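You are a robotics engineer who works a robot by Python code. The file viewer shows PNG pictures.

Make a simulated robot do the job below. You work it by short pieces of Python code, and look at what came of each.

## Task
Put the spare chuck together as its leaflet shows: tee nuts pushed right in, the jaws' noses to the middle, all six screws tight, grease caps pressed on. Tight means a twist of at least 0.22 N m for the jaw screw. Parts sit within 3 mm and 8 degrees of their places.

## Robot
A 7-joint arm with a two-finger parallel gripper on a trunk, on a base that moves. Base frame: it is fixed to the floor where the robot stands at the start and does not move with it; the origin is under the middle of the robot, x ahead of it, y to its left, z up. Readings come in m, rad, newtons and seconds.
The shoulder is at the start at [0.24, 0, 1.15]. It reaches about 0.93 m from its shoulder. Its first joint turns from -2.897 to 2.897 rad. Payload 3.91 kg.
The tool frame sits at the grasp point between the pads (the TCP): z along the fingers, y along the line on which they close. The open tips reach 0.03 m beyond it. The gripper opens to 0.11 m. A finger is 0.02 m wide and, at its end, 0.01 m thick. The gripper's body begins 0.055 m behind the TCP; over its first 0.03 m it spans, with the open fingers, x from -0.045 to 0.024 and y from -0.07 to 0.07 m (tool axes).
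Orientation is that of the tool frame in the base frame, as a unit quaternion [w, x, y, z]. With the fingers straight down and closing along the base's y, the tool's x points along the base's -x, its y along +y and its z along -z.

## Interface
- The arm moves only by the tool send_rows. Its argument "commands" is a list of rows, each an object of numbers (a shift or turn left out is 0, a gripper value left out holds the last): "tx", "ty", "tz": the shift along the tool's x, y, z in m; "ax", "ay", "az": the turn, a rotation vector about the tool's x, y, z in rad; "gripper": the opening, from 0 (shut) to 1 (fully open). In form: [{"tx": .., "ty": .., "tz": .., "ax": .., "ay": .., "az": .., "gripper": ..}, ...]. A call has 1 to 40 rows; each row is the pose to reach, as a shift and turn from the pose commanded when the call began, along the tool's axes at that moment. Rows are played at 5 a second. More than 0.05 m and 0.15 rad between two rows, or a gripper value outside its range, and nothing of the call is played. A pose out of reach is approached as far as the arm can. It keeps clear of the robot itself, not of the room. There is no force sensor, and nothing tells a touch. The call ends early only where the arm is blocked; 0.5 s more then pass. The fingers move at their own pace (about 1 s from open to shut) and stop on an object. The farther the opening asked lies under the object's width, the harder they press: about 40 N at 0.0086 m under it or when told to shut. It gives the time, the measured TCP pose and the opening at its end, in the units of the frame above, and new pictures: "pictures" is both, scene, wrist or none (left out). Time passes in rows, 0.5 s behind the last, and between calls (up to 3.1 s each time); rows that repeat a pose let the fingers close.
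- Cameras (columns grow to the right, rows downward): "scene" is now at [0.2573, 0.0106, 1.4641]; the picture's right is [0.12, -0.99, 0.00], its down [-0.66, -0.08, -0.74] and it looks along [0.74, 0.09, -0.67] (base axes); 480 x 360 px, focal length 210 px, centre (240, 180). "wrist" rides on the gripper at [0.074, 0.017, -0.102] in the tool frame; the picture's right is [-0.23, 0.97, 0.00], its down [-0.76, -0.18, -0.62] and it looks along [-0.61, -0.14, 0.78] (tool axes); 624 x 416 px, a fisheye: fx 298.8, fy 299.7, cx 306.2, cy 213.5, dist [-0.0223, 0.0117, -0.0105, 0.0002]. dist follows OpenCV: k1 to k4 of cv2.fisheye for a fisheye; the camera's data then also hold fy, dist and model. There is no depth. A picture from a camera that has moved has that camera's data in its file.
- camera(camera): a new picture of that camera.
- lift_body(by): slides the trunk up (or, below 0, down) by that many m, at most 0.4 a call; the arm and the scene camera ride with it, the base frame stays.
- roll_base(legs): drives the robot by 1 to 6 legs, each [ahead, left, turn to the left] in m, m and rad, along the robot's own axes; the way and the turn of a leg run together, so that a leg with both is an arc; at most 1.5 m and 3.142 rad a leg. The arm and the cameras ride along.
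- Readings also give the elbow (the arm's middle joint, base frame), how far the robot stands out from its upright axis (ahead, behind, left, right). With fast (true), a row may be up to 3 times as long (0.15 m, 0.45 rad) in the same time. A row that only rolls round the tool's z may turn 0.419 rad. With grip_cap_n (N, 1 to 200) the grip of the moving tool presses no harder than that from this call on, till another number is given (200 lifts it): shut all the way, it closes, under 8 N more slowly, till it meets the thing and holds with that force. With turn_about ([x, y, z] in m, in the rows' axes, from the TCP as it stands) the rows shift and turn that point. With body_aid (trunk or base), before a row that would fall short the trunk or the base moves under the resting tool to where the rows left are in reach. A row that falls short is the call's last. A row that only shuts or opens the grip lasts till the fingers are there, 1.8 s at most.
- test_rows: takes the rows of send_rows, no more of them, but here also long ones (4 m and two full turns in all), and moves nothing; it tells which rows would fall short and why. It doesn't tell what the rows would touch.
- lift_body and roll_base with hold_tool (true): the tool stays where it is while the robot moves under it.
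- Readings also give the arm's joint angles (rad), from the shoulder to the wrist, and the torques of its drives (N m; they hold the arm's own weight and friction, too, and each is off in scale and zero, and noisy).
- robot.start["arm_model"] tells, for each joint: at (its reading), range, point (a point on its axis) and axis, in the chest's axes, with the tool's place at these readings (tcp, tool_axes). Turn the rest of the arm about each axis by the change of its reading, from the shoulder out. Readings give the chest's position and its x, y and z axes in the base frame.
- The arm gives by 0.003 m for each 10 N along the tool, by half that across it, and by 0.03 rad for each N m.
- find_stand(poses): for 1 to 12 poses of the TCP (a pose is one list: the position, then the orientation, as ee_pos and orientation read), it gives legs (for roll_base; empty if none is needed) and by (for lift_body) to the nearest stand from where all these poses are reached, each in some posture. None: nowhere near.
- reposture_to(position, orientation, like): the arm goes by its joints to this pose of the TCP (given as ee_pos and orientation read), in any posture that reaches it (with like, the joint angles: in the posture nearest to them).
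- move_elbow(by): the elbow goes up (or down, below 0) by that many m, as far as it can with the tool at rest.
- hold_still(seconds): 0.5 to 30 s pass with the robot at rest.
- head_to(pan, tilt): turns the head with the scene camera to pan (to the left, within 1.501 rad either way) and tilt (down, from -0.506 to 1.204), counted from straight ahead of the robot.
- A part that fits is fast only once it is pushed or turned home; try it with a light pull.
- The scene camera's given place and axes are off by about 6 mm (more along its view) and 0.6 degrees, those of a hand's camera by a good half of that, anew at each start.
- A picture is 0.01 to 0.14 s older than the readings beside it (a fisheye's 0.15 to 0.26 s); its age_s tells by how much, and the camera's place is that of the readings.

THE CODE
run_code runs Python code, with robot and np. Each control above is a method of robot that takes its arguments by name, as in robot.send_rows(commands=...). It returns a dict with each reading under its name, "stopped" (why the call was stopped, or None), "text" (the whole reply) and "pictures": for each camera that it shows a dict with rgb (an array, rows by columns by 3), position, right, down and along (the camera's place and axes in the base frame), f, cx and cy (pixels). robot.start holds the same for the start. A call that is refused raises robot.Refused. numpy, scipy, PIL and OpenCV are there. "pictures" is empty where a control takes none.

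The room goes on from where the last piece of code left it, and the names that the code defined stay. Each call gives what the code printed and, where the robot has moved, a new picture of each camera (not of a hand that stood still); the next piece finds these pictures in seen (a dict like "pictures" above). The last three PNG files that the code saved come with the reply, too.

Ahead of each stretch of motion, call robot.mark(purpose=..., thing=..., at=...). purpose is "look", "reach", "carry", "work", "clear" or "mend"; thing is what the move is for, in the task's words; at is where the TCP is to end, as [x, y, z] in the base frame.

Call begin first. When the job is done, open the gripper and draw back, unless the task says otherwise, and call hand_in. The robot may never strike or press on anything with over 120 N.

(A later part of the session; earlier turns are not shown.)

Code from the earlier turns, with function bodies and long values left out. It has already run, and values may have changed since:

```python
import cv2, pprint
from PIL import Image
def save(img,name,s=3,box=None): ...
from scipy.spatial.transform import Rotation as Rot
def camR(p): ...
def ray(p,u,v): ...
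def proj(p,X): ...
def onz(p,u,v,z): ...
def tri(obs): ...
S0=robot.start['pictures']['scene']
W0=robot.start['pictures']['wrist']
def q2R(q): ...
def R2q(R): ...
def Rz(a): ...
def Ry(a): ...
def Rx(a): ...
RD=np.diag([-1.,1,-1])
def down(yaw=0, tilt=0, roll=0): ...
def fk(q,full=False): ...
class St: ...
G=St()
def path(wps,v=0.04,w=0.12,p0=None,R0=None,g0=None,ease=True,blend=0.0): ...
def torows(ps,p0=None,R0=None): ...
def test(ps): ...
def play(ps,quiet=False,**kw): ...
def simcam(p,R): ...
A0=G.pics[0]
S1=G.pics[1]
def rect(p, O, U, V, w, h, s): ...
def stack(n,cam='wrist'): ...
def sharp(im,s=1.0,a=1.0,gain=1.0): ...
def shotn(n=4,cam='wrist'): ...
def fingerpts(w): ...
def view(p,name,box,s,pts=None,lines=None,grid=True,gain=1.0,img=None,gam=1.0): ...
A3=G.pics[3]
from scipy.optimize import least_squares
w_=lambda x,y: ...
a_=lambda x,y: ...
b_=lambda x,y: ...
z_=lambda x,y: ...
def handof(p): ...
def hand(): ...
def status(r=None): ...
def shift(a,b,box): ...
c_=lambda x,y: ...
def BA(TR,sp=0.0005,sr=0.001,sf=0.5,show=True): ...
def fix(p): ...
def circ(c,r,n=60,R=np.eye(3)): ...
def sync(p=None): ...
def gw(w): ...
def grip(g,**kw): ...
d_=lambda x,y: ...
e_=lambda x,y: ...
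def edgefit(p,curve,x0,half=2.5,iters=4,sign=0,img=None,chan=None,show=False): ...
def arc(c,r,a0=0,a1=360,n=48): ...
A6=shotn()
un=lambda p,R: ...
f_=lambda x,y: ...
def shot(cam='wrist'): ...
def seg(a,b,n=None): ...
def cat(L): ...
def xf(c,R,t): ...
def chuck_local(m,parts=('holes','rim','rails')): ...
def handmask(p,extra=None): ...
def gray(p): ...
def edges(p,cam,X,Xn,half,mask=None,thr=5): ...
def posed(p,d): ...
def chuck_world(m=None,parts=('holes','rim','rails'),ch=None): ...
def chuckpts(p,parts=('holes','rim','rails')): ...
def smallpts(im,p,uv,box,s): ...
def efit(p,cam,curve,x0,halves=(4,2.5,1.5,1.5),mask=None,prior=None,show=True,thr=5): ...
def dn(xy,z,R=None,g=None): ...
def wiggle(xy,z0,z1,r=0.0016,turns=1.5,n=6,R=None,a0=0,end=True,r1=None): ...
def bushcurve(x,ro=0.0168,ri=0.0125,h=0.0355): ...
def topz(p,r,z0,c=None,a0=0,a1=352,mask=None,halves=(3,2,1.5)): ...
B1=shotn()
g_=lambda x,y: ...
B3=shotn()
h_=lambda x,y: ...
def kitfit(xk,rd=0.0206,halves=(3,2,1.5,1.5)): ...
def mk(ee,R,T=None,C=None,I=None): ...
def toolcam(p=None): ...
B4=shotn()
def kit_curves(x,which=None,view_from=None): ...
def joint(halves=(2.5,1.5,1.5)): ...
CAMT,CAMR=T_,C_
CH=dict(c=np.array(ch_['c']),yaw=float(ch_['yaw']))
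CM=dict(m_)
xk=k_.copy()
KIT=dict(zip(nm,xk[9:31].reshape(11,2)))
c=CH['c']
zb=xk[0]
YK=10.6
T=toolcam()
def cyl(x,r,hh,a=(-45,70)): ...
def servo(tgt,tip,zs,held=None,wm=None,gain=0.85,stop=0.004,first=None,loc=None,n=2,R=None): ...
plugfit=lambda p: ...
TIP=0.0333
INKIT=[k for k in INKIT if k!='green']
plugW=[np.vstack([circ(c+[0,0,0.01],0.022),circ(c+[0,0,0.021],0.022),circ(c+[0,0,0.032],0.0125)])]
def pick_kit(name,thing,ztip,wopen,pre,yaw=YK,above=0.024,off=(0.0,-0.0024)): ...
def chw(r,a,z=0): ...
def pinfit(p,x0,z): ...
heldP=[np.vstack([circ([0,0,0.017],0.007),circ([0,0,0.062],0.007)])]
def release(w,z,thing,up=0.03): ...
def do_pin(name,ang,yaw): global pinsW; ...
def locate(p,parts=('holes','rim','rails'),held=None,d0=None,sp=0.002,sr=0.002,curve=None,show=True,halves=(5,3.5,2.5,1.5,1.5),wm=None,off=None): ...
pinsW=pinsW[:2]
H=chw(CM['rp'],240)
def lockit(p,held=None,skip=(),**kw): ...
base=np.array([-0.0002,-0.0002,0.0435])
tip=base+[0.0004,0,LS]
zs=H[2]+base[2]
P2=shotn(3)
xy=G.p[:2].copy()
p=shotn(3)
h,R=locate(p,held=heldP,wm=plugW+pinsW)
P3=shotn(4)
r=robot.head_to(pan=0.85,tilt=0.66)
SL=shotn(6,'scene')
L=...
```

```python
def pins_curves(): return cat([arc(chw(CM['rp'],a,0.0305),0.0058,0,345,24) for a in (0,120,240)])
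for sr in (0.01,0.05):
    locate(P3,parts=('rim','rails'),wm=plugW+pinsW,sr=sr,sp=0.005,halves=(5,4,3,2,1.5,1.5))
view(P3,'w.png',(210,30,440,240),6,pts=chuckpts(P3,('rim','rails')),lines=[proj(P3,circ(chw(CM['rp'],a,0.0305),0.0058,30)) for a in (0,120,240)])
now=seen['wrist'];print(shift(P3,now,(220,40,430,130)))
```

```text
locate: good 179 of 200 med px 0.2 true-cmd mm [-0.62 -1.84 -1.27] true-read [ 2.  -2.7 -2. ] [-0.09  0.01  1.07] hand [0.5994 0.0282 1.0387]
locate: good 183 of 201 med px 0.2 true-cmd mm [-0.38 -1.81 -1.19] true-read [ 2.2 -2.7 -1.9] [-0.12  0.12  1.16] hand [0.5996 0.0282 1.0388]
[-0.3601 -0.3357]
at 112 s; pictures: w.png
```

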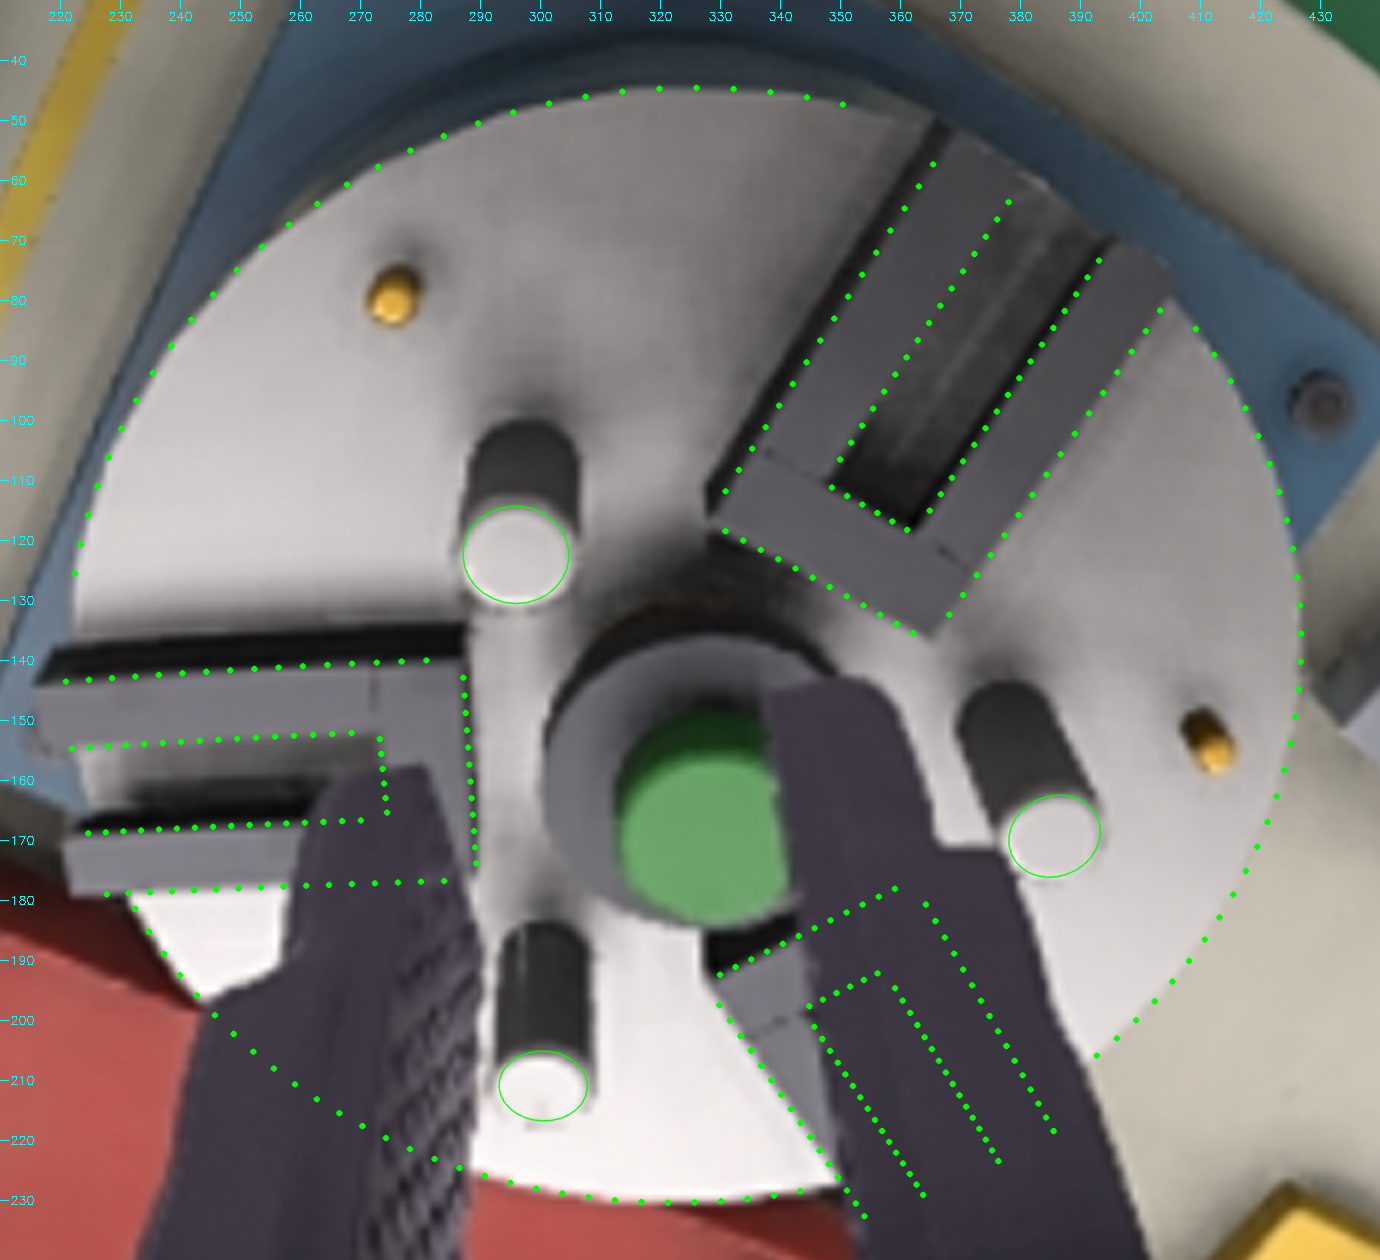

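```python
RT=Rz(YK)
def uv_(X): return np.asarray(X)@RT
def W(u,v,z): return RT@np.array([u,v,z])
ZT=0.846
K3=lambda k,h:np.r_[KIT[k],zb+h]
s0=lambda x,y:((x+.5)/3-.5,(y+.5)/3-.5);sl=lambda x,y:((x+.5)/3.5-.5,80+(y+.5)/3.5-.5)
obs=[(S1,s0(717,698),c),(S1,s0(715,664),chw(.0425,0)),(S1,s0(681,720),chw(.0425,120)),(S1,s0(755,715),chw(.0425,240)),(S1,s0(579,622),K3('s1',.012)),(S1,s0(498,626),K3('s3',.012)),(S1,s0(374,633),K3('s6',.012)),(S1,s0(567,590),K3('green',.01)),(S1,s0(515,591),K3('disc',.008)),
(SL,sl(1108,535),K3('s1',.012)),(SL,sl(1020,489),K3('s3',.012)),(SL,sl(905,431),K3('s6',.012)),(SL,sl(1052,466),K3('disc',0)),(SL,sl(1268,718),c+[0,0,.031]),(SL,sl(1156,721),chw(.07,120,.009)),(SL,sl(1347,839),chw(.07,240,.009)),(SL,sl(1323,778),chw(.0425,240,.03)),(SL,sl(1205,711),chw(.0425,120,.03))]
def scam(p,x):
    if 'raw' not in p: p['raw']=(np.array(p['position']),camR(p))
    o,Rc=p['raw'];R2=Rc@Rot.from_rotvec(x[3:]).as_matrix();q=dict(p);q.update(position=o+Rc@x[:3],right=R2[:,0],down=R2[:,1],along=R2[:,2]);return q
s=least_squares(lambda x:np.r_[np.concatenate([(proj(scam(p,x),X)-uv)/0.4 for p,uv,X in obs]),x[:3]/0.006,x[3:]/0.01],np.zeros(6),x_scale=1e-3);SX=s.x
print(SX[:3]*1e3,np.degrees(SX[3:]),np.round(s.fun[:-6]*.4,1))
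def sfix(p): p.update(scam(p,SX));return p
for p in (S0,S1,SL): sfix(p)
print('edge',[uv_(onz(W0,u,v,ZT)).round(3) for u,v in ((360,111),(250,156))],[uv_(onz(S0,*s0(*q),ZT)).round(3) for q in ((245,903),(860,860),(1425,822))])
print('cap1',uv_(tri([(S1,*s0(146,727)),(A0,1545/2.8,103/2.8),(A3,1523/2.5,281/2.5),(SL,*sl(713,412))])[0]))
print('cap3',uv_(onz(SL,285.1,173.2,ZT+.008)),'spring',uv_(onz(SL,269.7,180.5,ZT)))
print('cap2',uv_(onz(S0,*s0(755,503),ZT+.008)),uv_(onz(P2,99.5,282,ZT+.008)))
for k,(p,u,v) in dict(BL=(SL,282.3,193),BL_w=(B1,100+1283/3.6,640/3.6),BR=(S0,*s0(744,552)),L2BR=(SL,249,181.5),L2back=(SL,268.5,165),backL=(SL,288,168.5),backR=(S0,*s0(775,473))).items(): print(k,uv_(onz(p,u,v,ZT)))
print('TL',uv_(tri([(S0,*s0(412,343)),(SL,*sl(1077,168))])[0]),'TR',uv_(tri([(S0,*s0(737,333)),(SL,*sl(1519,285))])[0]))
view(P2,'w.png',(40,200,200,380),7)
```

```text
[4.0725 4.2892 1.5446] [ 0.3753 -0.27    0.3319] [-0.1  0.5 -0.2  0.4 -0.2  0.1  0.2  0.2 -0.5 -0.1 -0.3 -0.   0.2 -0.3  0.  -0.6  0.3  0.3 -0.1 -0.4 -0.2 -0.1  0.2 -0.2  0.1  0.6  0.6  0.1  0.3 -0.3 -0.3
 -0.6 -0.3  0.5  0.1 -0.1]
edge [array([0.488, 0.379, 0.846]), array([0.49 , 0.206, 0.846])] [array([0.486, 0.376, 0.846]), array([ 0.485, -0.181,  0.846]), array([ 0.483, -0.735,  0.846])]
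cap1 [0.6764 0.5723 0.85  ]
cap3 [1.0526 0.3747 0.854 ] spring [0.9634 0.4092 0.846 ]
cap2 [ 1.017  -0.1385  0.854 ] [ 1.0146 -0.1388  0.854 ]
BL [0.9187 0.3154 0.846 ]
BL_w [0.9076 0.3128 0.846 ]
BR [ 0.9152 -0.1121  0.846 ]
L2BR [0.8958 0.4843 0.846 ]
L2back [1.0767 0.4865 0.846 ]
backL [1.1103 0.3877 0.846 ]
backR [ 1.105  -0.1815  0.846 ]
TL [1.0341 0.3013 1.1216] TR [ 1.0541 -0.1111  1.1112]
at 112 s; pictures: w.png
```

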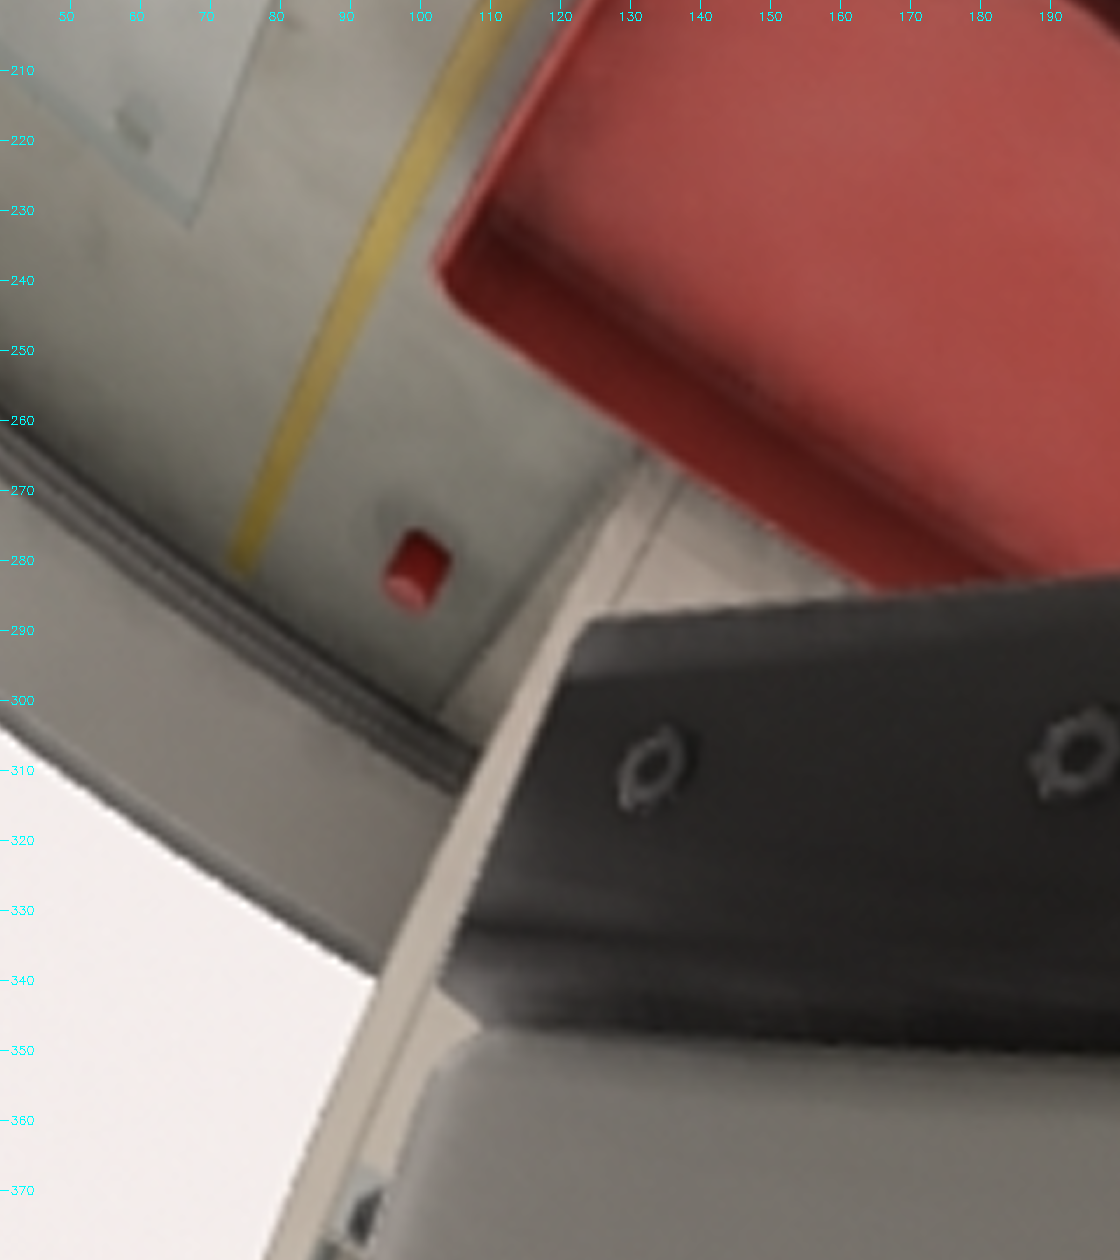

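```python
def boxE(x,y,z):
    P=np.array([[a,b,c_] for a in x for b in y for c_ in z]);E=[(0,1),(2,3),(4,5),(6,7),(0,2),(1,3),(4,6),(5,7),(0,4),(1,5),(2,6),(3,7)]
    return [P[list(e)] for e in E]
def handlines():
    L=boxE((-0.045,0.024),(-0.07,0.07),(-0.055,-0.12))+[circ([0,0,-0.135],0.048)]
    for Rr in (np.eye(3),Rx(90),Ry(90)): L+=[circ([0,0,-0.205],0.065,R=Rr),circ(CAMT+[0.006,0,-0.008],0.028,R=Rr)]
    return L
h,R=P3['rd']
i1=view(SL,None,(350,170,480,330),6,lines=[proj(SL,h+L@R.T) for L in handlines()])
h,R=np.array([0.5603,0.3119,1.11]),down(8,18)
i2=view(S1,None,(20,90,170,250),6,lines=[proj(S1,h+L@R.T) for L in handlines()])
Image.fromarray(np.hstack([i1,i2])).save('s.png')
```

```text
at 112 s; pictures: s.png
```

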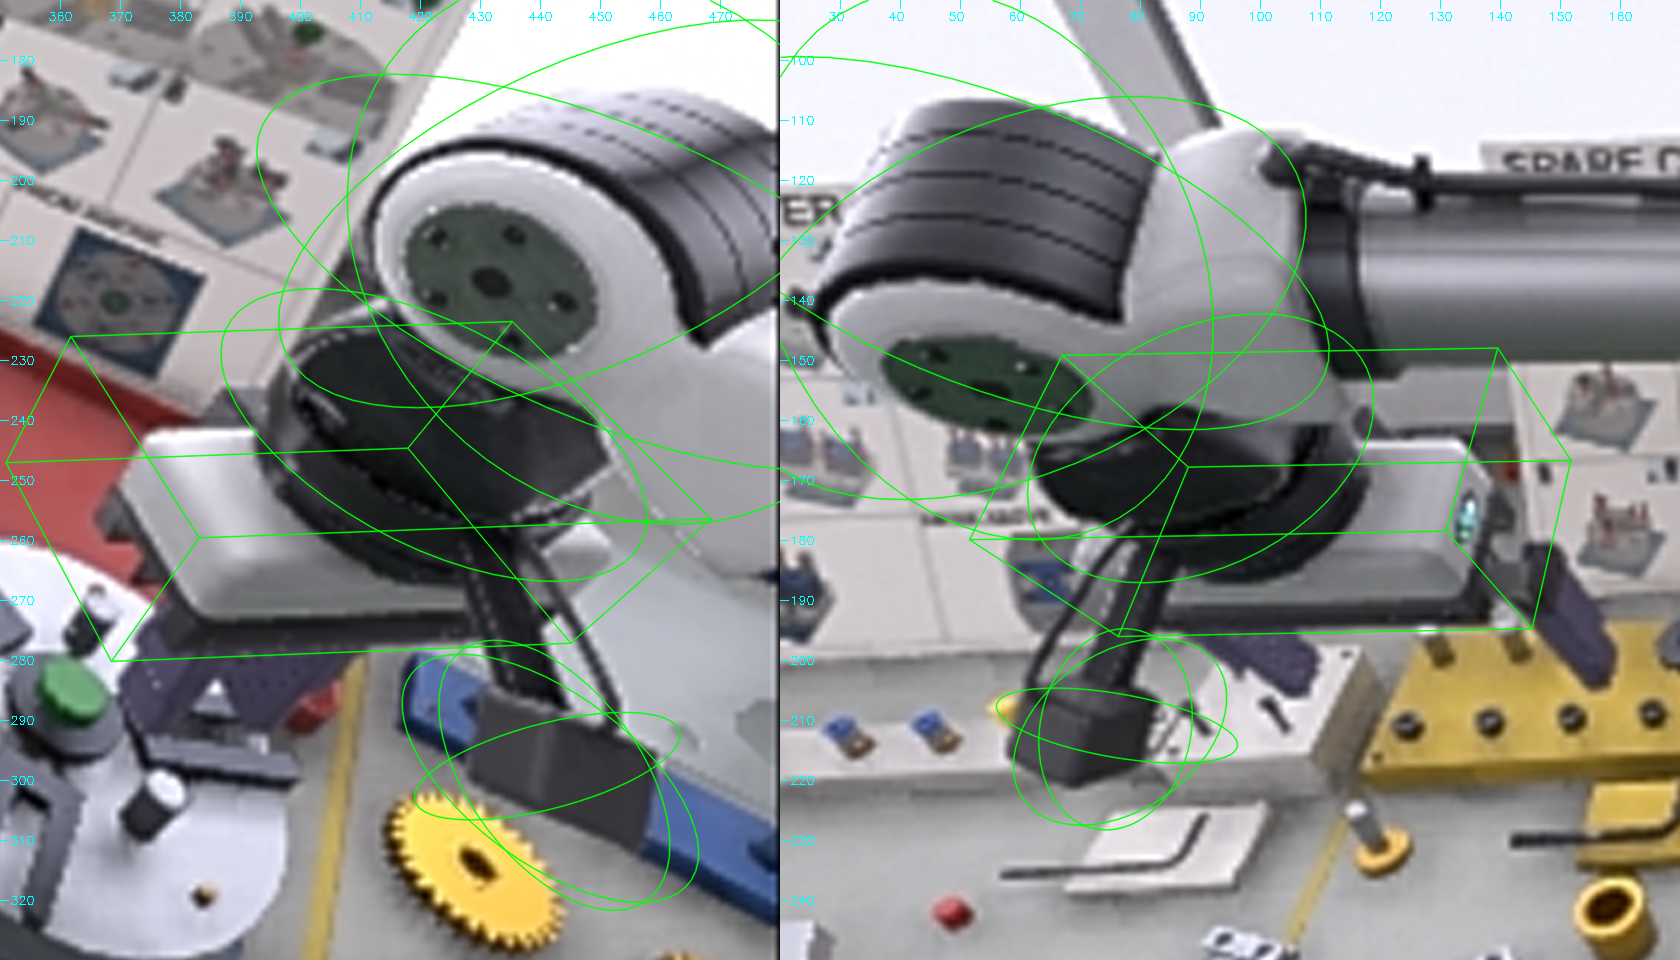

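```python
def drive(u,v,head=YK,**kw):
    x,y,th=G.last['robot x, y, heading'];tg=W(u,v,0)[:2];dth=np.radians(head)-th
    d=Rz(-np.degrees(th+dth/2))[:2,:2]@(tg-[x,y])/np.sinc(dth/2/np.pi)
    r=robot.roll_base(legs=[[float(d[0]),float(d[1]),float(dth)]],**kw);G.last=r
    print('base',r['robot x, y, heading'],'uv',uv_([*r['robot x, y, heading'][:2],0]).round(3),'stop',r['stopped'],'stands out',r['stands out'])
    G.p,G.R=hand();G.p=(G.p+np.array(r['ee_pos']))/2
    return r
robot.mark(purpose='reach',thing='grease cap',at=W(0.676,0.572,0.883).tolist())
G.last=robot.head_to(pan=0.0,tilt=0.76)
drive(0.07,0.42);status()
SA=sfix(shotn(6,'scene'));save(SA['rgb'],'s.png',3.5,(0,80,480,360))
```

```text
base [-0.0031, 0.4338, 0.182] uv [0.077 0.427 0.   ] stop None stands out [0.657, 0.34, 0.34, 0.358]
t 117.7 hand [0.578  0.5702 1.0401] hand-cmd mm [ 0.6 -0.  -0.9] read-cmd [-0.6  0.   0.9] rot deg [0. 0. 0.] w 0.0265 stop None
  q [1.045, 1.639, -1.312, 2.257, 1.787, -1.726, 0.353] tq [0.86, 14.54, 9.39, -1.85, -0.18, 0.03, 0.03] chest z 1.151
at 118 s; pictures: scene, wrist, s.png
```

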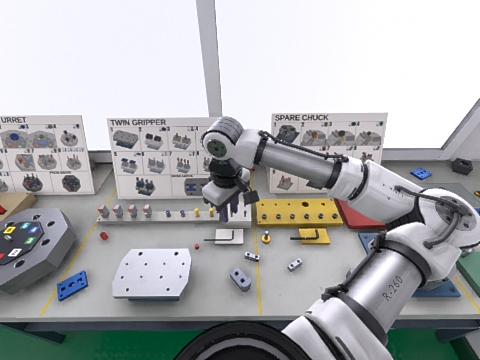

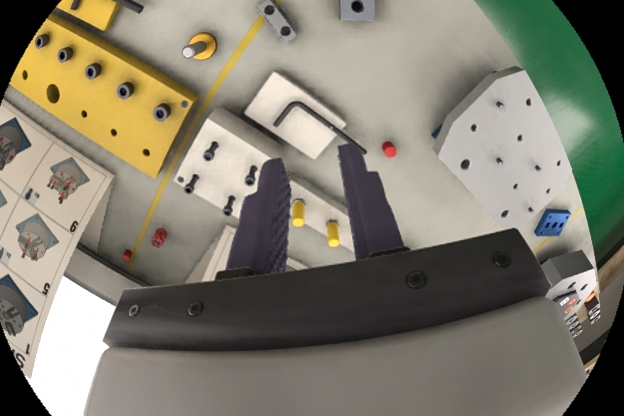

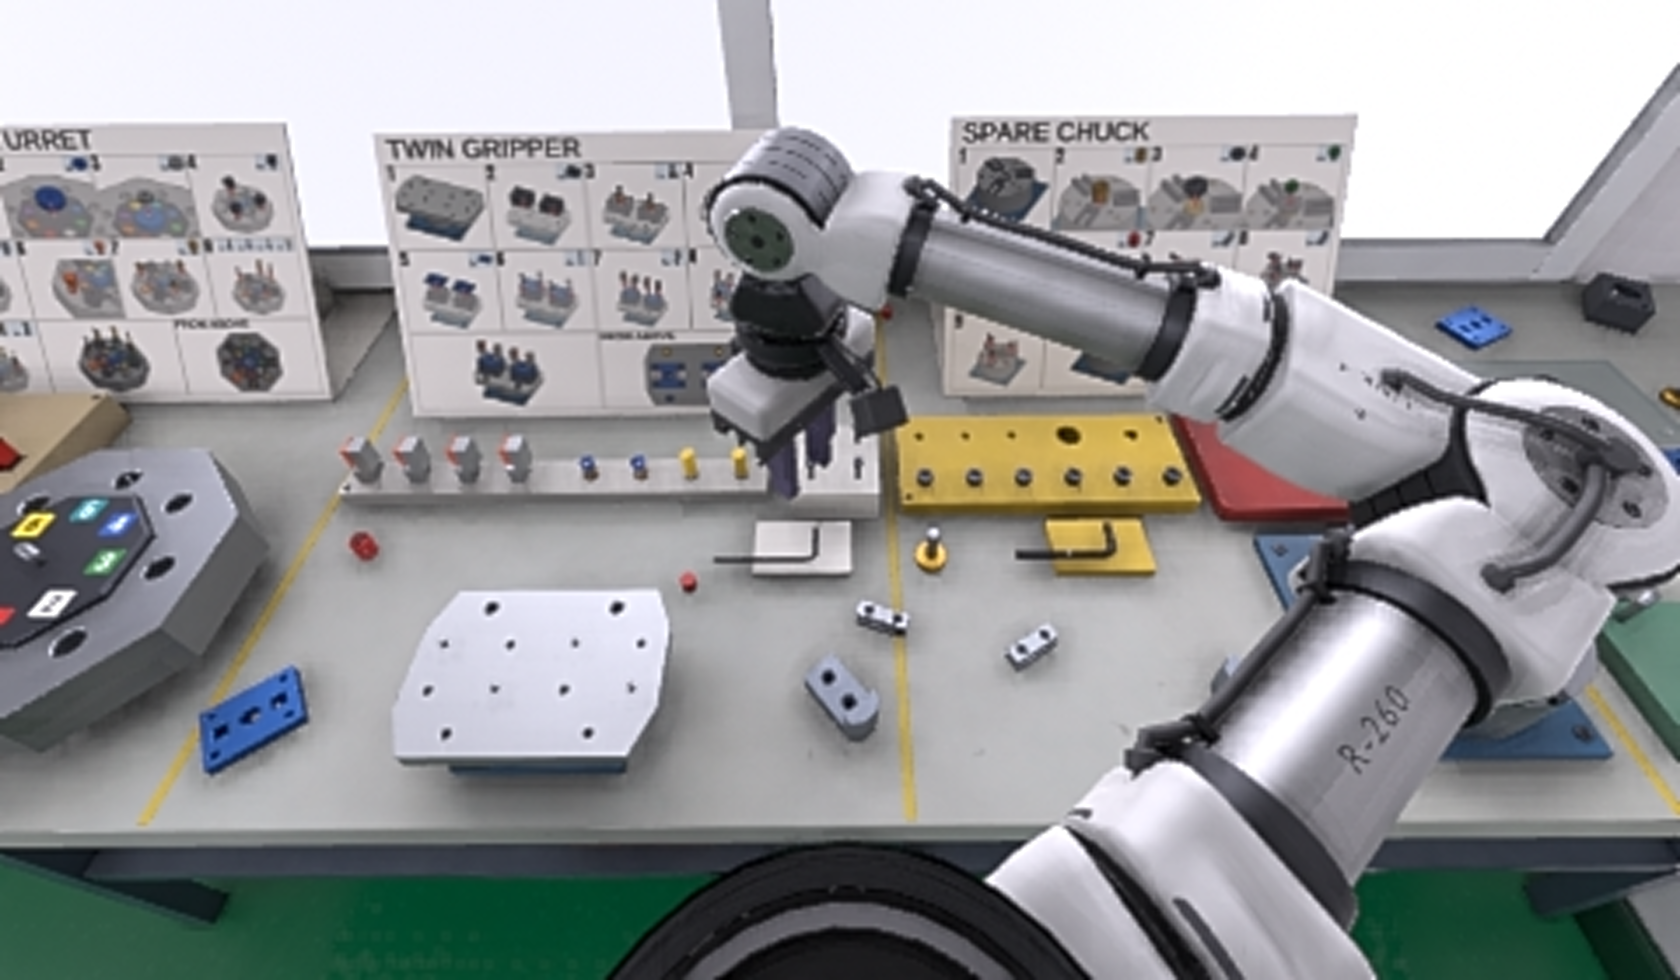

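```python
C0=shotn(4);lockit(C0)
i1=view(C0,None,(360,125,420,175),12);i2=view(C0,None,(100,220,175,270),12)
Image.fromarray(np.hstack([i1,i2])).save('w.png')
def cylc(c0,r,h,cam,n=14,rt=None):
    a=np.degrees(np.arctan2(*(cam[:2]-c0[:2])[::-1]));rt=r if rt is None else rt
    d=Rz(a)[:,1]
    return cat([arc(c0,r,a-70,a+70,n),arc(c0+[0,0,h],rt,a+110,a+250,n),seg(c0+d*r,c0+d*r+[0,0,h],5),seg(c0-d*r,c0-d*r+[0,0,h],5)])
for p in (A6,B3,B4):
    for a in (120,240):
        N=chw(0.0705,a);x=efit(p,p,lambda x:cylc(N+[x[0],x[1],0],x[2],x[3],p['position']),[0,0,0.0033,0.009],halves=(3,2,1.5),show=False)
        q=(N+[x[0],x[1],0]-c)@Rz(CH['yaw']+a);print(a,'r,t',q[:2]*1e3,'rad,h',x[2:]*1e3)
print('cap1',uv_(tri([(C0,389.5,149.5),(A3,1523/2.5-.3,281/2.5-.3),(SA,688/3.5-.36,80+582/3.5-.36)])[0]))
print('cap3',tri([(C0,127,256),(SL,285.1,173.2)]),uv_(tri([(C0,127,256),(SL,285.1,173.2)])[0]),uv_(onz(C0,127,256,ZT+.008)))
```

```text
locate: good 122 of 146 med px 0.2 true-cmd mm [-0.05  4.09  0.68] true-read [-1.5  3.1  2.8] [-0.03 -0.01  0.04] hand [0.5774 0.5743 1.0417]
120 r,t [70.7939 -0.0996] rad,h [2.9652 8.3346]
240 r,t [70.7608  0.08  ] rad,h [2.8786 8.439 ]
120 r,t [70.8276 -0.1805] rad,h [3.016 8.025]
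240 r,t [70.8655  0.4058] rad,h [3.0922 7.2978]
120 r,t [70.8308 -0.0338] rad,h [2.9172 8.3185]
240 r,t [70.8762  0.1355] rad,h [2.89   7.8145]
cap1 [0.6728 0.5648 0.8547]
cap3 (array([0.957 , 0.5561, 0.8599]), [0.0011, 0.0011]) [1.0429 0.3706 0.8599] [1.0499 0.3697 0.854 ]
at 118 s; pictures: w.png
```

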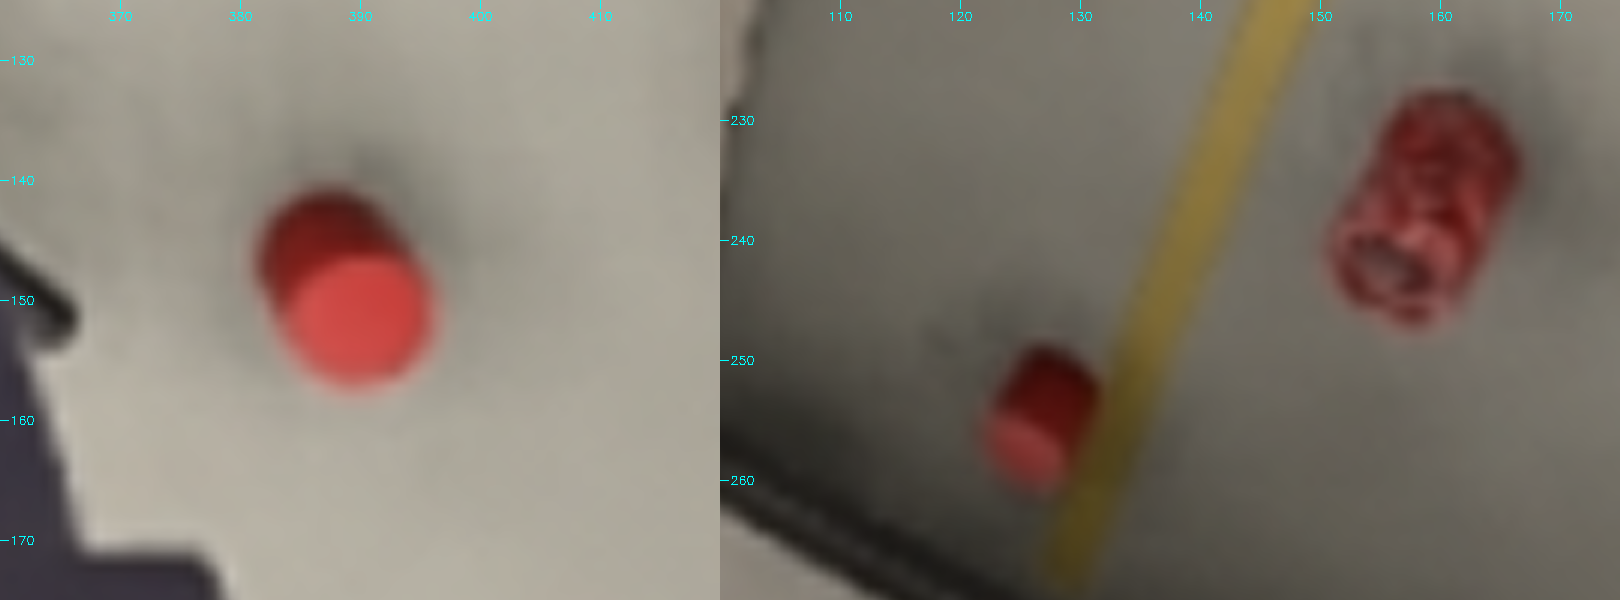

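```python
CM['rn']=0.07083
def hold(n=1): return [(G.p,G.R,G.g)]*n
def go(wps,settle=1,quiet=False,**kw):
    ps=path(wps,**kw);return play(ps+[ps[-1]]*settle,quiet=quiet)
x=efit(C0,C0,lambda x:cylc(np.r_[x[:2],0.848],x[2],x[3],C0['position']),[*W(0.6728,0.5648,0)[:2],0.0065,0.013],halves=(4,3,2,1.5))
cap=np.r_[x[:2],0.848];print(uv_(cap))
R0=down(YK-30);xy=cap[:2]+[0,-0.002]
go([((*xy,0.96),R0,gw(0.028)),((*xy,0.908),R0,gw(0.028),0.02)],blend=0.7)
C1=shotn(4);lockit(C1)
x1=efit(C1,C1,lambda x:cylc(x[:3],x[3],x[4],C1['position']),[*cap,x[2],x[3]],halves=(5,3,2,1.5),prior=[.01,.01,1e-5,.003,.005])
view(C1,'w.png',(0,0,624,280),2.6,pts=np.vstack([proj(C1,kit_curves(xk,INKIT,C1['position'])[0]),proj(C1,cylc(x1[:3],x1[3],x1[4],C1['position'])[0])]))
```

```text
efit n 38 / 38 med px 0.11 x [557.28 680.91   6.8   11.88]
[0.673  0.5668 0.848 ]
t 121.5 hand [0.5583 0.6796 0.907 ] hand-cmd mm [ 1.   0.7 -1. ] read-cmd [0.2 0.6 1.4] rot deg [-0.21  0.1   0.05] w 0.0274 stop None
  q [0.723, 1.595, -1.689, 2.21, 1.52, -1.466, 2.009] tq [0.99, 15.78, 9.98, -0.13, -0.13, -0.06, 0.02] chest z 1.1496
locate: good 0 of 0 med px nan true-cmd mm [ 1.81  1.73 -2.16] true-read [0. 0. 0.] [0. 0. 0.] hand [0.5591 0.6806 0.9058]
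efit n 35 / 38 med px 0.2 x [555.09 680.01 848.     6.26  22.46]
at 121 s; pictures: scene, wrist, w.png
```

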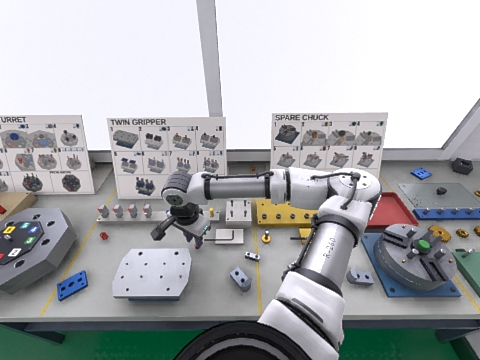

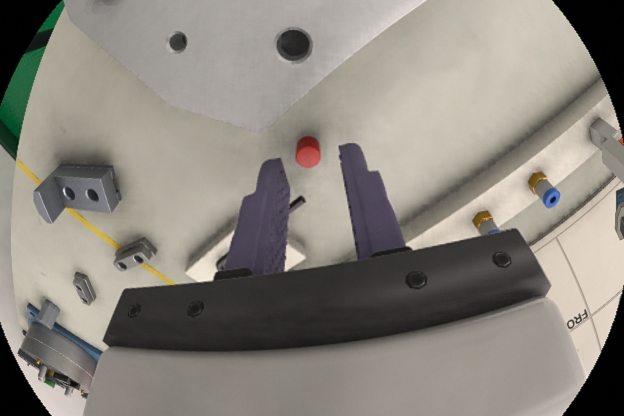

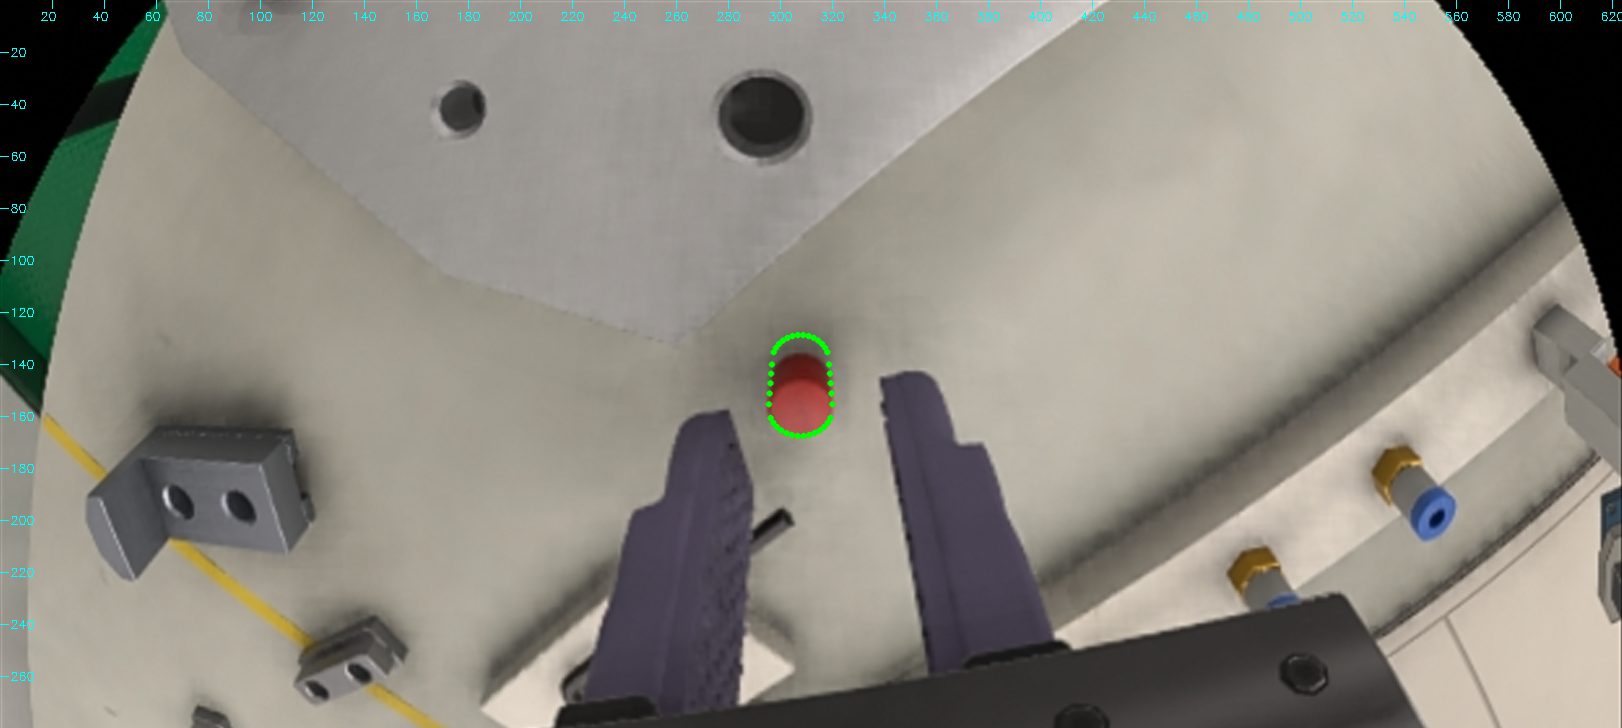

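```python
def redmask(p,uv,rad=25):
    im=p['rgb'].astype(float);m=(im[...,0]>1.45*im[...,1])&(im[...,0]>1.45*im[...,2])&(im[...,0]>40)
    n,lab,st,cen=cv2.connectedComponentsWithStats(m.astype(np.uint8));d=[np.hypot(*(cen[i]-uv)) if st[i,4]>15 else 1e9 for i in range(1,n)];i=1+int(np.argmin(d))
    return lab==i,cen[i]
def capfit(p,guess,z,dims=None,show=True,mask=None):
    m,cen=redmask(p,proj(p,np.r_[guess[:2],z+0.006]));c0=onz(p,*cen,z+0.006)
    if dims is None: return efit(p,p,lambda x:cylc(np.r_[x[:2],z],x[2],x[3],p['position']),[*c0[:2],0.0067,0.012],halves=(2,1.5,1.5),show=show,mask=mask)
    return efit(p,p,lambda x:cylc(x[:3],dims[0],dims[1],p['position']),[*c0[:2],z],halves=(2,1.5,1.5),show=show,mask=mask)
C1['dv']=np.r_[(C1['rd'][0]-C1['ee'])/2+[0,0,0.001],0,0,0];fix(C1);h,R=posed(C1,C1['dv'])
for z in (0.846,0.848,0.850):
    a=capfit(C0,cap,z);b=capfit(C1,cap,z);print(z,'in tool',R.T@(np.r_[b[:2],z]-h)*1e3)
view(C1,'w.png',(270,110,350,190),10,pts=proj(C1,cylc(np.r_[b[:2],z],b[2],b[3],C1['position'])[0]))
```

```text
efit n 38 / 38 med px 0.11 x [557.46 682.     6.84  11.99]
efit n 38 / 38 med px 0.1 x [560.03 674.93   6.92  13.35]
0.846 in tool [-3.5602 -3.3522 62.5187]
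efit n 38 / 38 med px 0.12 x [557.3  680.89   6.77  11.92]
efit n 38 / 38 med px 0.1 x [559.18 675.45   6.82  13.27]
0.848 in tool [-2.5817 -3.1385 60.5187]
efit n 38 / 38 med px 0.11 x [557.09 679.78   6.76  11.77]
efit n 38 / 38 med px 0.11 x [558.37 675.97   6.75  13.07]
0.85 in tool [-1.6426 -2.9206 58.5187]
at 121 s; pictures: w.png
```

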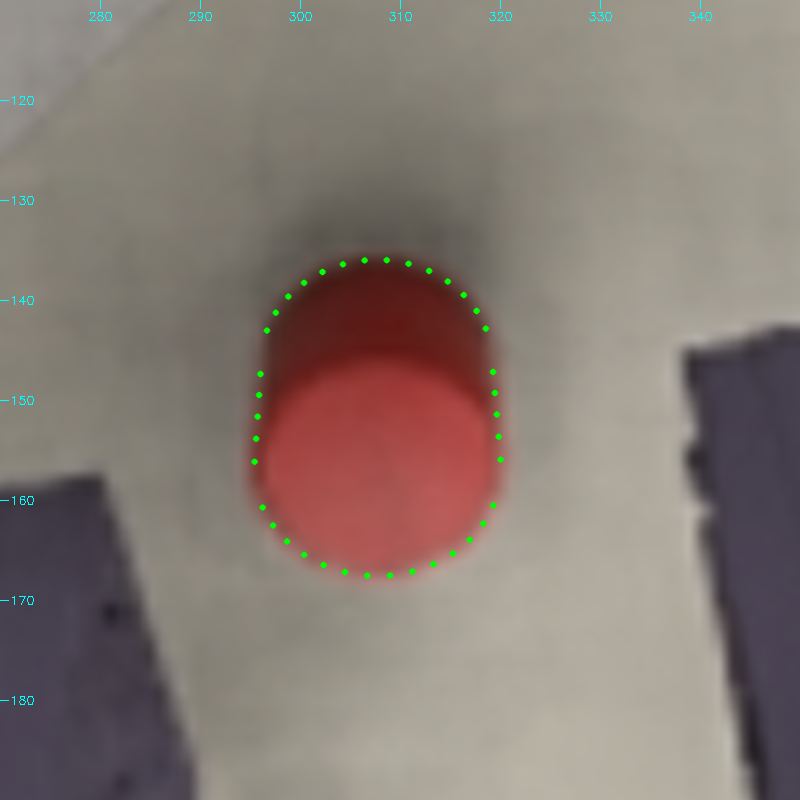

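```python
xy=G.p[:2]+(R@np.array([-0.0026+0.001,-0.0031+0.0002,0]))[:2]
go([((*xy,0.885),R0,gw(0.024),0.012),((*xy,0.8775),R0,None,0.004)],ease=False)
C2=shotn(4);T=toolcam()
def capT(p,z,dims=None,show=True):
    q=dict(p);q.update(mk(np.array([0,0,0.]),RD));q['sp']=gray(p)
    x=capfit(q,np.array([0,0,0.]),-z,dims,show=False)
    if dims is None: out=np.array([-x[0],x[1],z,x[2],x[3]])
    else: out=np.array([-x[0],x[1],-x[2]])
    if show: print('cap in tool',out*1e3)
    return out
xc=capT(C2,TIP)
view(C2,'w.png',(270,120,350,200),10)
```

```text
t 122.5 hand [0.5596 0.6764 0.8792] hand-cmd mm [1.8 0.8 1.7] read-cmd [1.6 0.5 2.1] rot deg [-0.06  0.03  0.01] w 0.0242 stop None
  q [0.726, 1.576, -1.749, 2.203, 1.47, -1.426, 2.005] tq [0.92, 14.14, 8.3, 0.24, -0.17, 0.1, 0.01] chest z 1.1456
cap in tool [-0.5119 -0.3688 33.3     6.7869 13.5414]
at 123 s; pictures: scene, wrist, w.png
```

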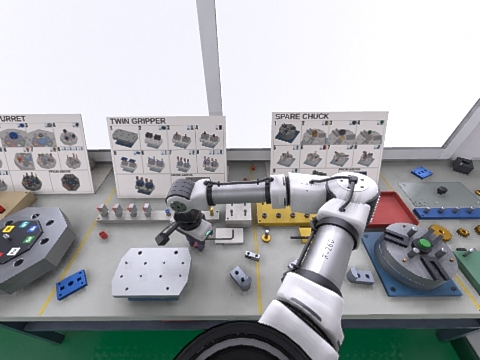

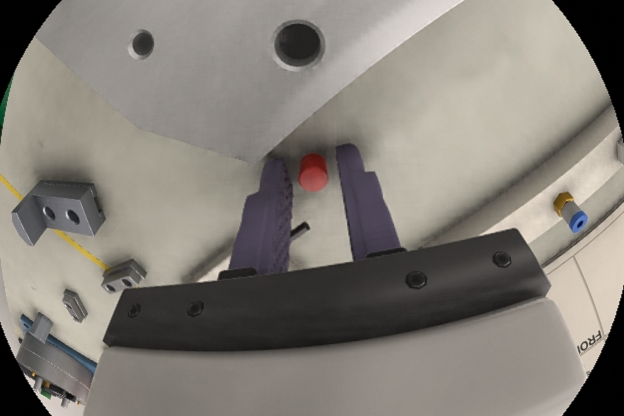

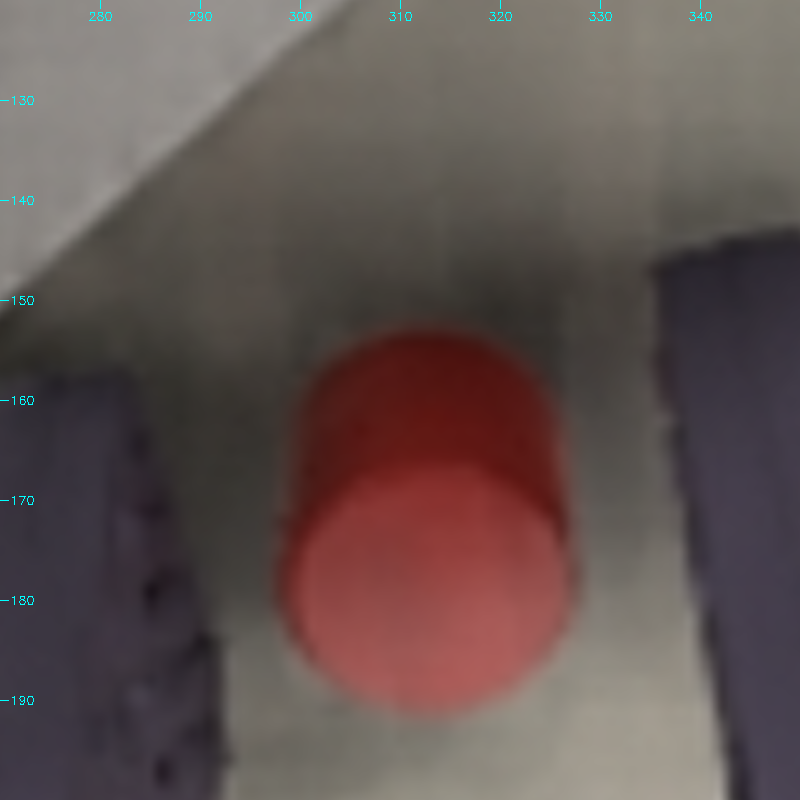

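```python
CD=xc[3:].copy();ZT=0.846
play([dn(xy,0.8825,g=gw(0.022))],quiet=True);grip(0.0)
C3=shotn(4);xc=capT(C3,0.036,CD)
N=chw(CM['rn'],120);yaw=YK-45;R1=down(yaw);xy2=N[:2].copy()
robot.mark(purpose='carry',thing='grease cap',at=[*N[:2],N[2]+xc[2]])
go([((*xy,0.92),R0,0,0.02),((xy[0]+.005,xy[1]-.06,0.99),R0),((xy2[0],xy2[1]+.04,0.995),R1),((*xy2,0.992),R1,0,0.02),((*xy2,0.978),R1,0,0.01)],blend=0.6)
heldC=[np.vstack([circ([0,0,0.021],0.0075),circ([0,0,0.038],0.0075)])]
def locc(p,held=heldC,**kw): return locate(p,parts=('rim','rails'),held=held,wm=plugW+pinsW,**kw)
C4=shotn(4);h,R=locc(C4,halves=(8,6,4,2.5,1.5,1.5),sp=0.004,sr=0.004);xc2=capT(C4,0.036,CD)
print('base-nipple',(h+R@xc-N)*1e3)
view(C4,'w.png',(150,20,480,240),5,pts=np.vstack([chuckpts(C4,('rim','rails')),proj(C4,cylc(N,0.00295,0.0083,C4['position'],6)[0])]))
```

```text
t 124.0 hand [0.559  0.6777 0.8829] hand-cmd mm [1.2 2.1 0.4] read-cmd [0.3 0.2 0. ] rot deg [-0.    0.11 -0.02] w 0.0127 stop None
  q [0.731, 1.578, -1.74, 2.206, 1.475, -1.431, 2.004] tq [0.48, 15.45, 9.78, 0.12, -0.19, 0.02, 0.04] chest z 1.1453
cap in tool [-1.3363 -0.5717 37.923 ]
t 128.6 hand [0.5742 0.1131 0.9789] hand-cmd mm [1.9 0.7 0.9] read-cmd [ 0.6 -0.9  1.4] rot deg [-0.02 -0.2   0.05] w 0.0125 stop None
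  q [1.899, 1.566, -1.48, 1.808, 1.585, -1.658, 0.691] tq [0.65, 18.1, 10.71, -0.26, -0.23, -0.02, 0.03] chest z 1.1497
locate: good 100 of 115 med px 0.21 true-cmd mm [1.98 0.52 0.5 ] true-read [ 0.  -0.2 -0.4] [-0.03  0.04  0.02] hand [0.5742 0.1129 0.9785]
cap in tool [-0.7444 -0.4815 36.8836]
base-nipple [ 2.8633 -0.7383 17.925 ]
at 129 s; pictures: scene, wrist, w.png
```

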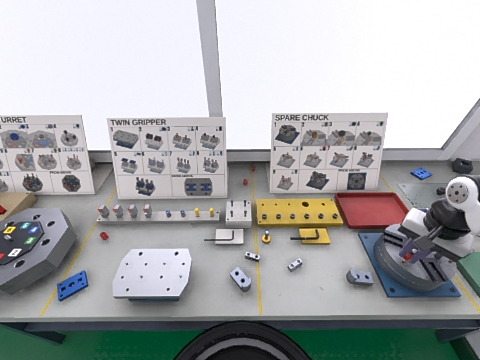

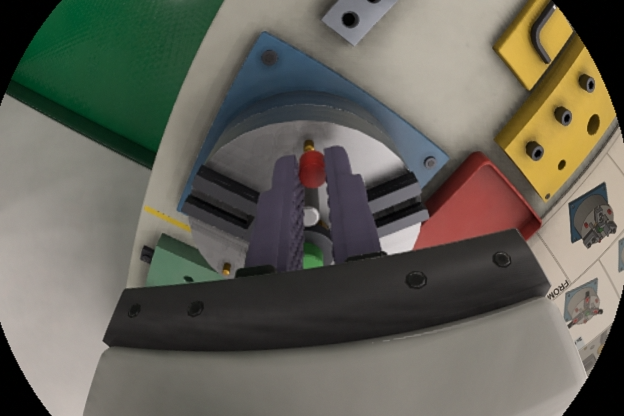

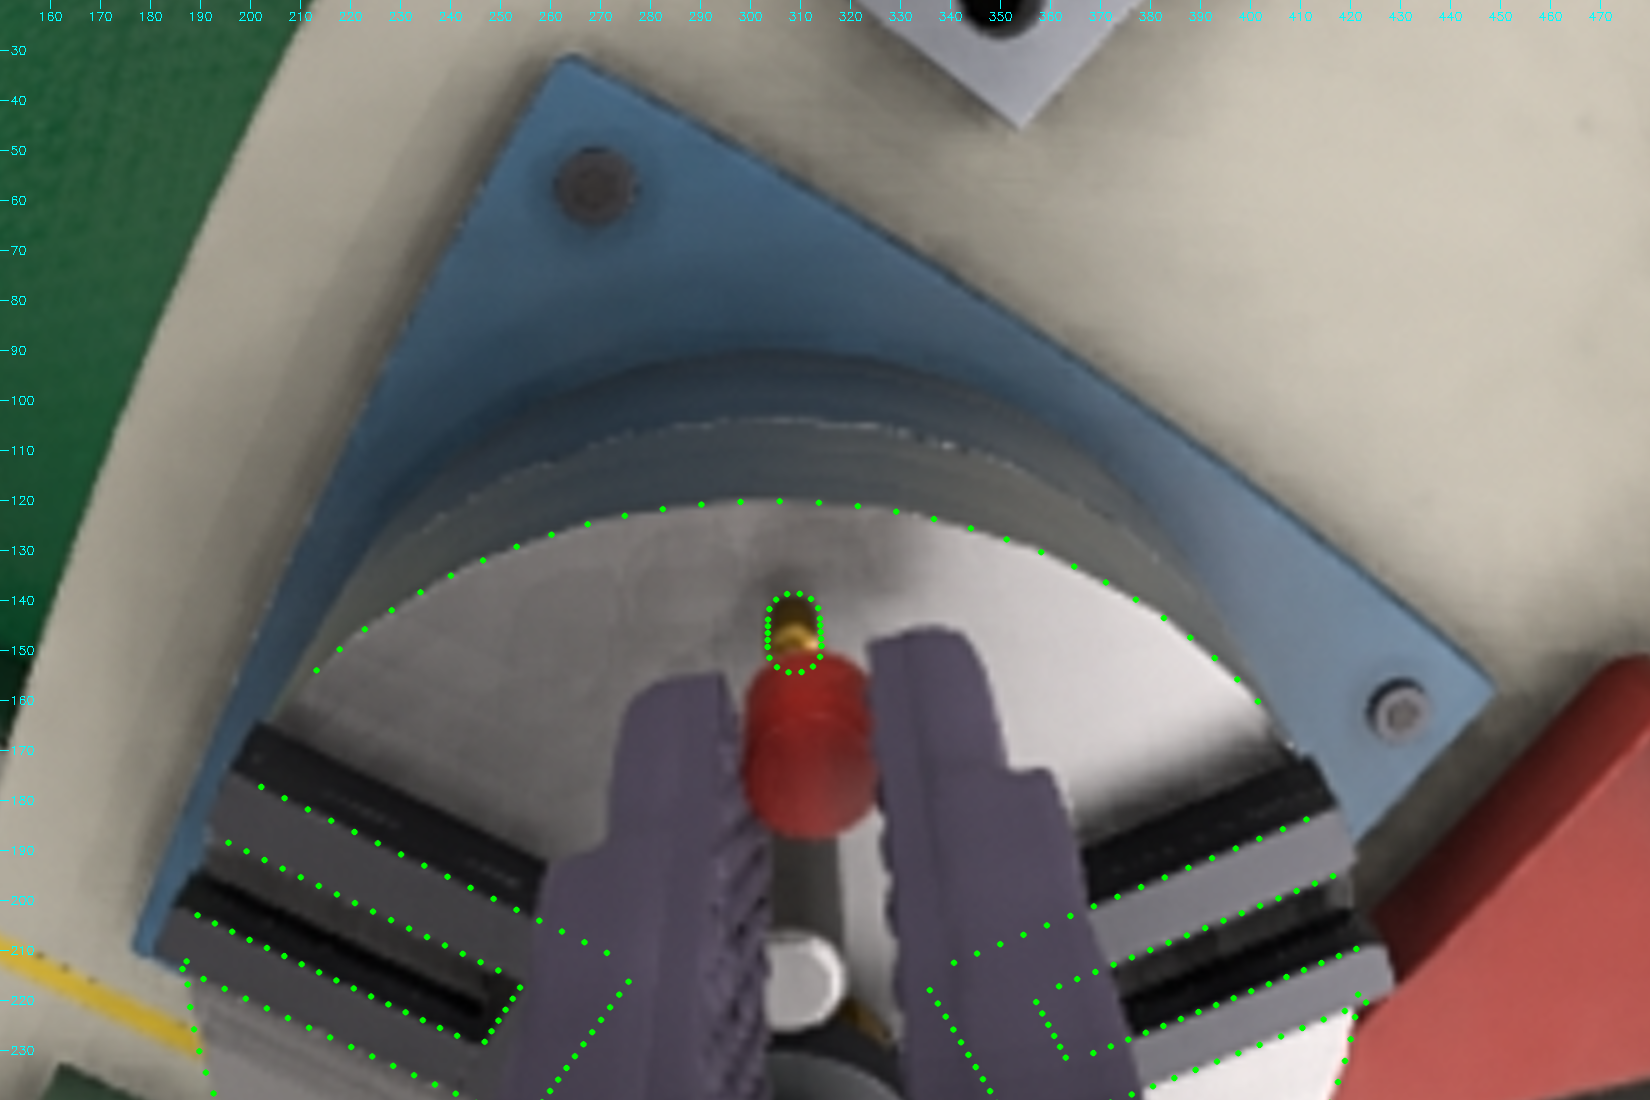

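```python
def servo(tgt,tip,zs,gain=0.9,stop=0.004,first=None,loc=None,n=2,R=None):
    p=first;xy=G.p[:2].copy()
    for z in zs:
        h,Rh=p['true'];e=tgt[:2]-(h+Rh@tip)[:2];xy=xy+gain*e;z0=G.p[2];k=max(1,int(np.ceil(abs(z-z0)/0.004)))
        r=play([dn(xy,z0+(z-z0)*min(1,(i+1)/k),R) for i in range(k+1)],quiet=True)
        p=shotn(n);h,Rh=loc(p);t=h+Rh@tip
        print('cmd z',round(z,4),'lag mm',round((h[2]-z)*1e3,1),'tip-target mm',np.round((t-tgt)*1e3,2),'tilt',np.round(np.degrees(Rh[:2,2]),2),'tq',r['joint torques'][:4])
        if h[2]-z>stop or r['stopped']: print('contact');break
    return p
base=np.array([-0.0008,-0.00045,0.0368]);zs=N[2]+base[2]
p=servo(N,base,[zs+0.0135,zs+0.009,zs+0.004,zs-0.001],first=C4,loc=lambda p:locc(p,show=False),stop=0.003)
capT(p,0.036,CD)
view(p,'w.png',(270,120,350,200),10,pts=proj(p,circ(N,0.0068,24)))
```

```text
cmd z 0.973 lag mm 0.1 tip-target mm [ 0.14  0.73 13.61] tilt [ 0.03 -0.06] tq [0.83, 18.64, 10.78, -0.33]
locate: good 78 of 98 med px 0.2 true-cmd mm [ 1.44  1.38 -0.67] true-read [ 1.2  0.2 -1.2] [-0.02  0.03  0.03] hand [0.5713 0.1134 0.9678]
cmd z 0.9685 lag mm -0.7 tip-target mm [-0.46  0.14  8.33] tilt [ 0.09 -0.09] tq [1.19, 17.49, 9.58, -0.54]
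cmd z 0.9635 lag mm 1.2 tip-target mm [ 0.24 -0.64  5.19] tilt [ 0.14 -0.18] tq [0.19, 17.19, 9.46, 0.03]
cmd z 0.9585 lag mm 1.0 tip-target mm [ 0.31 -0.29  0.02] tilt [ 0.24 -0.4 ] tq [0.09, 16.76, 9.26, 1.15]
cap in tool [-1.6951 -0.7797 38.5693]
at 131 s; pictures: scene, wrist, w.png
```

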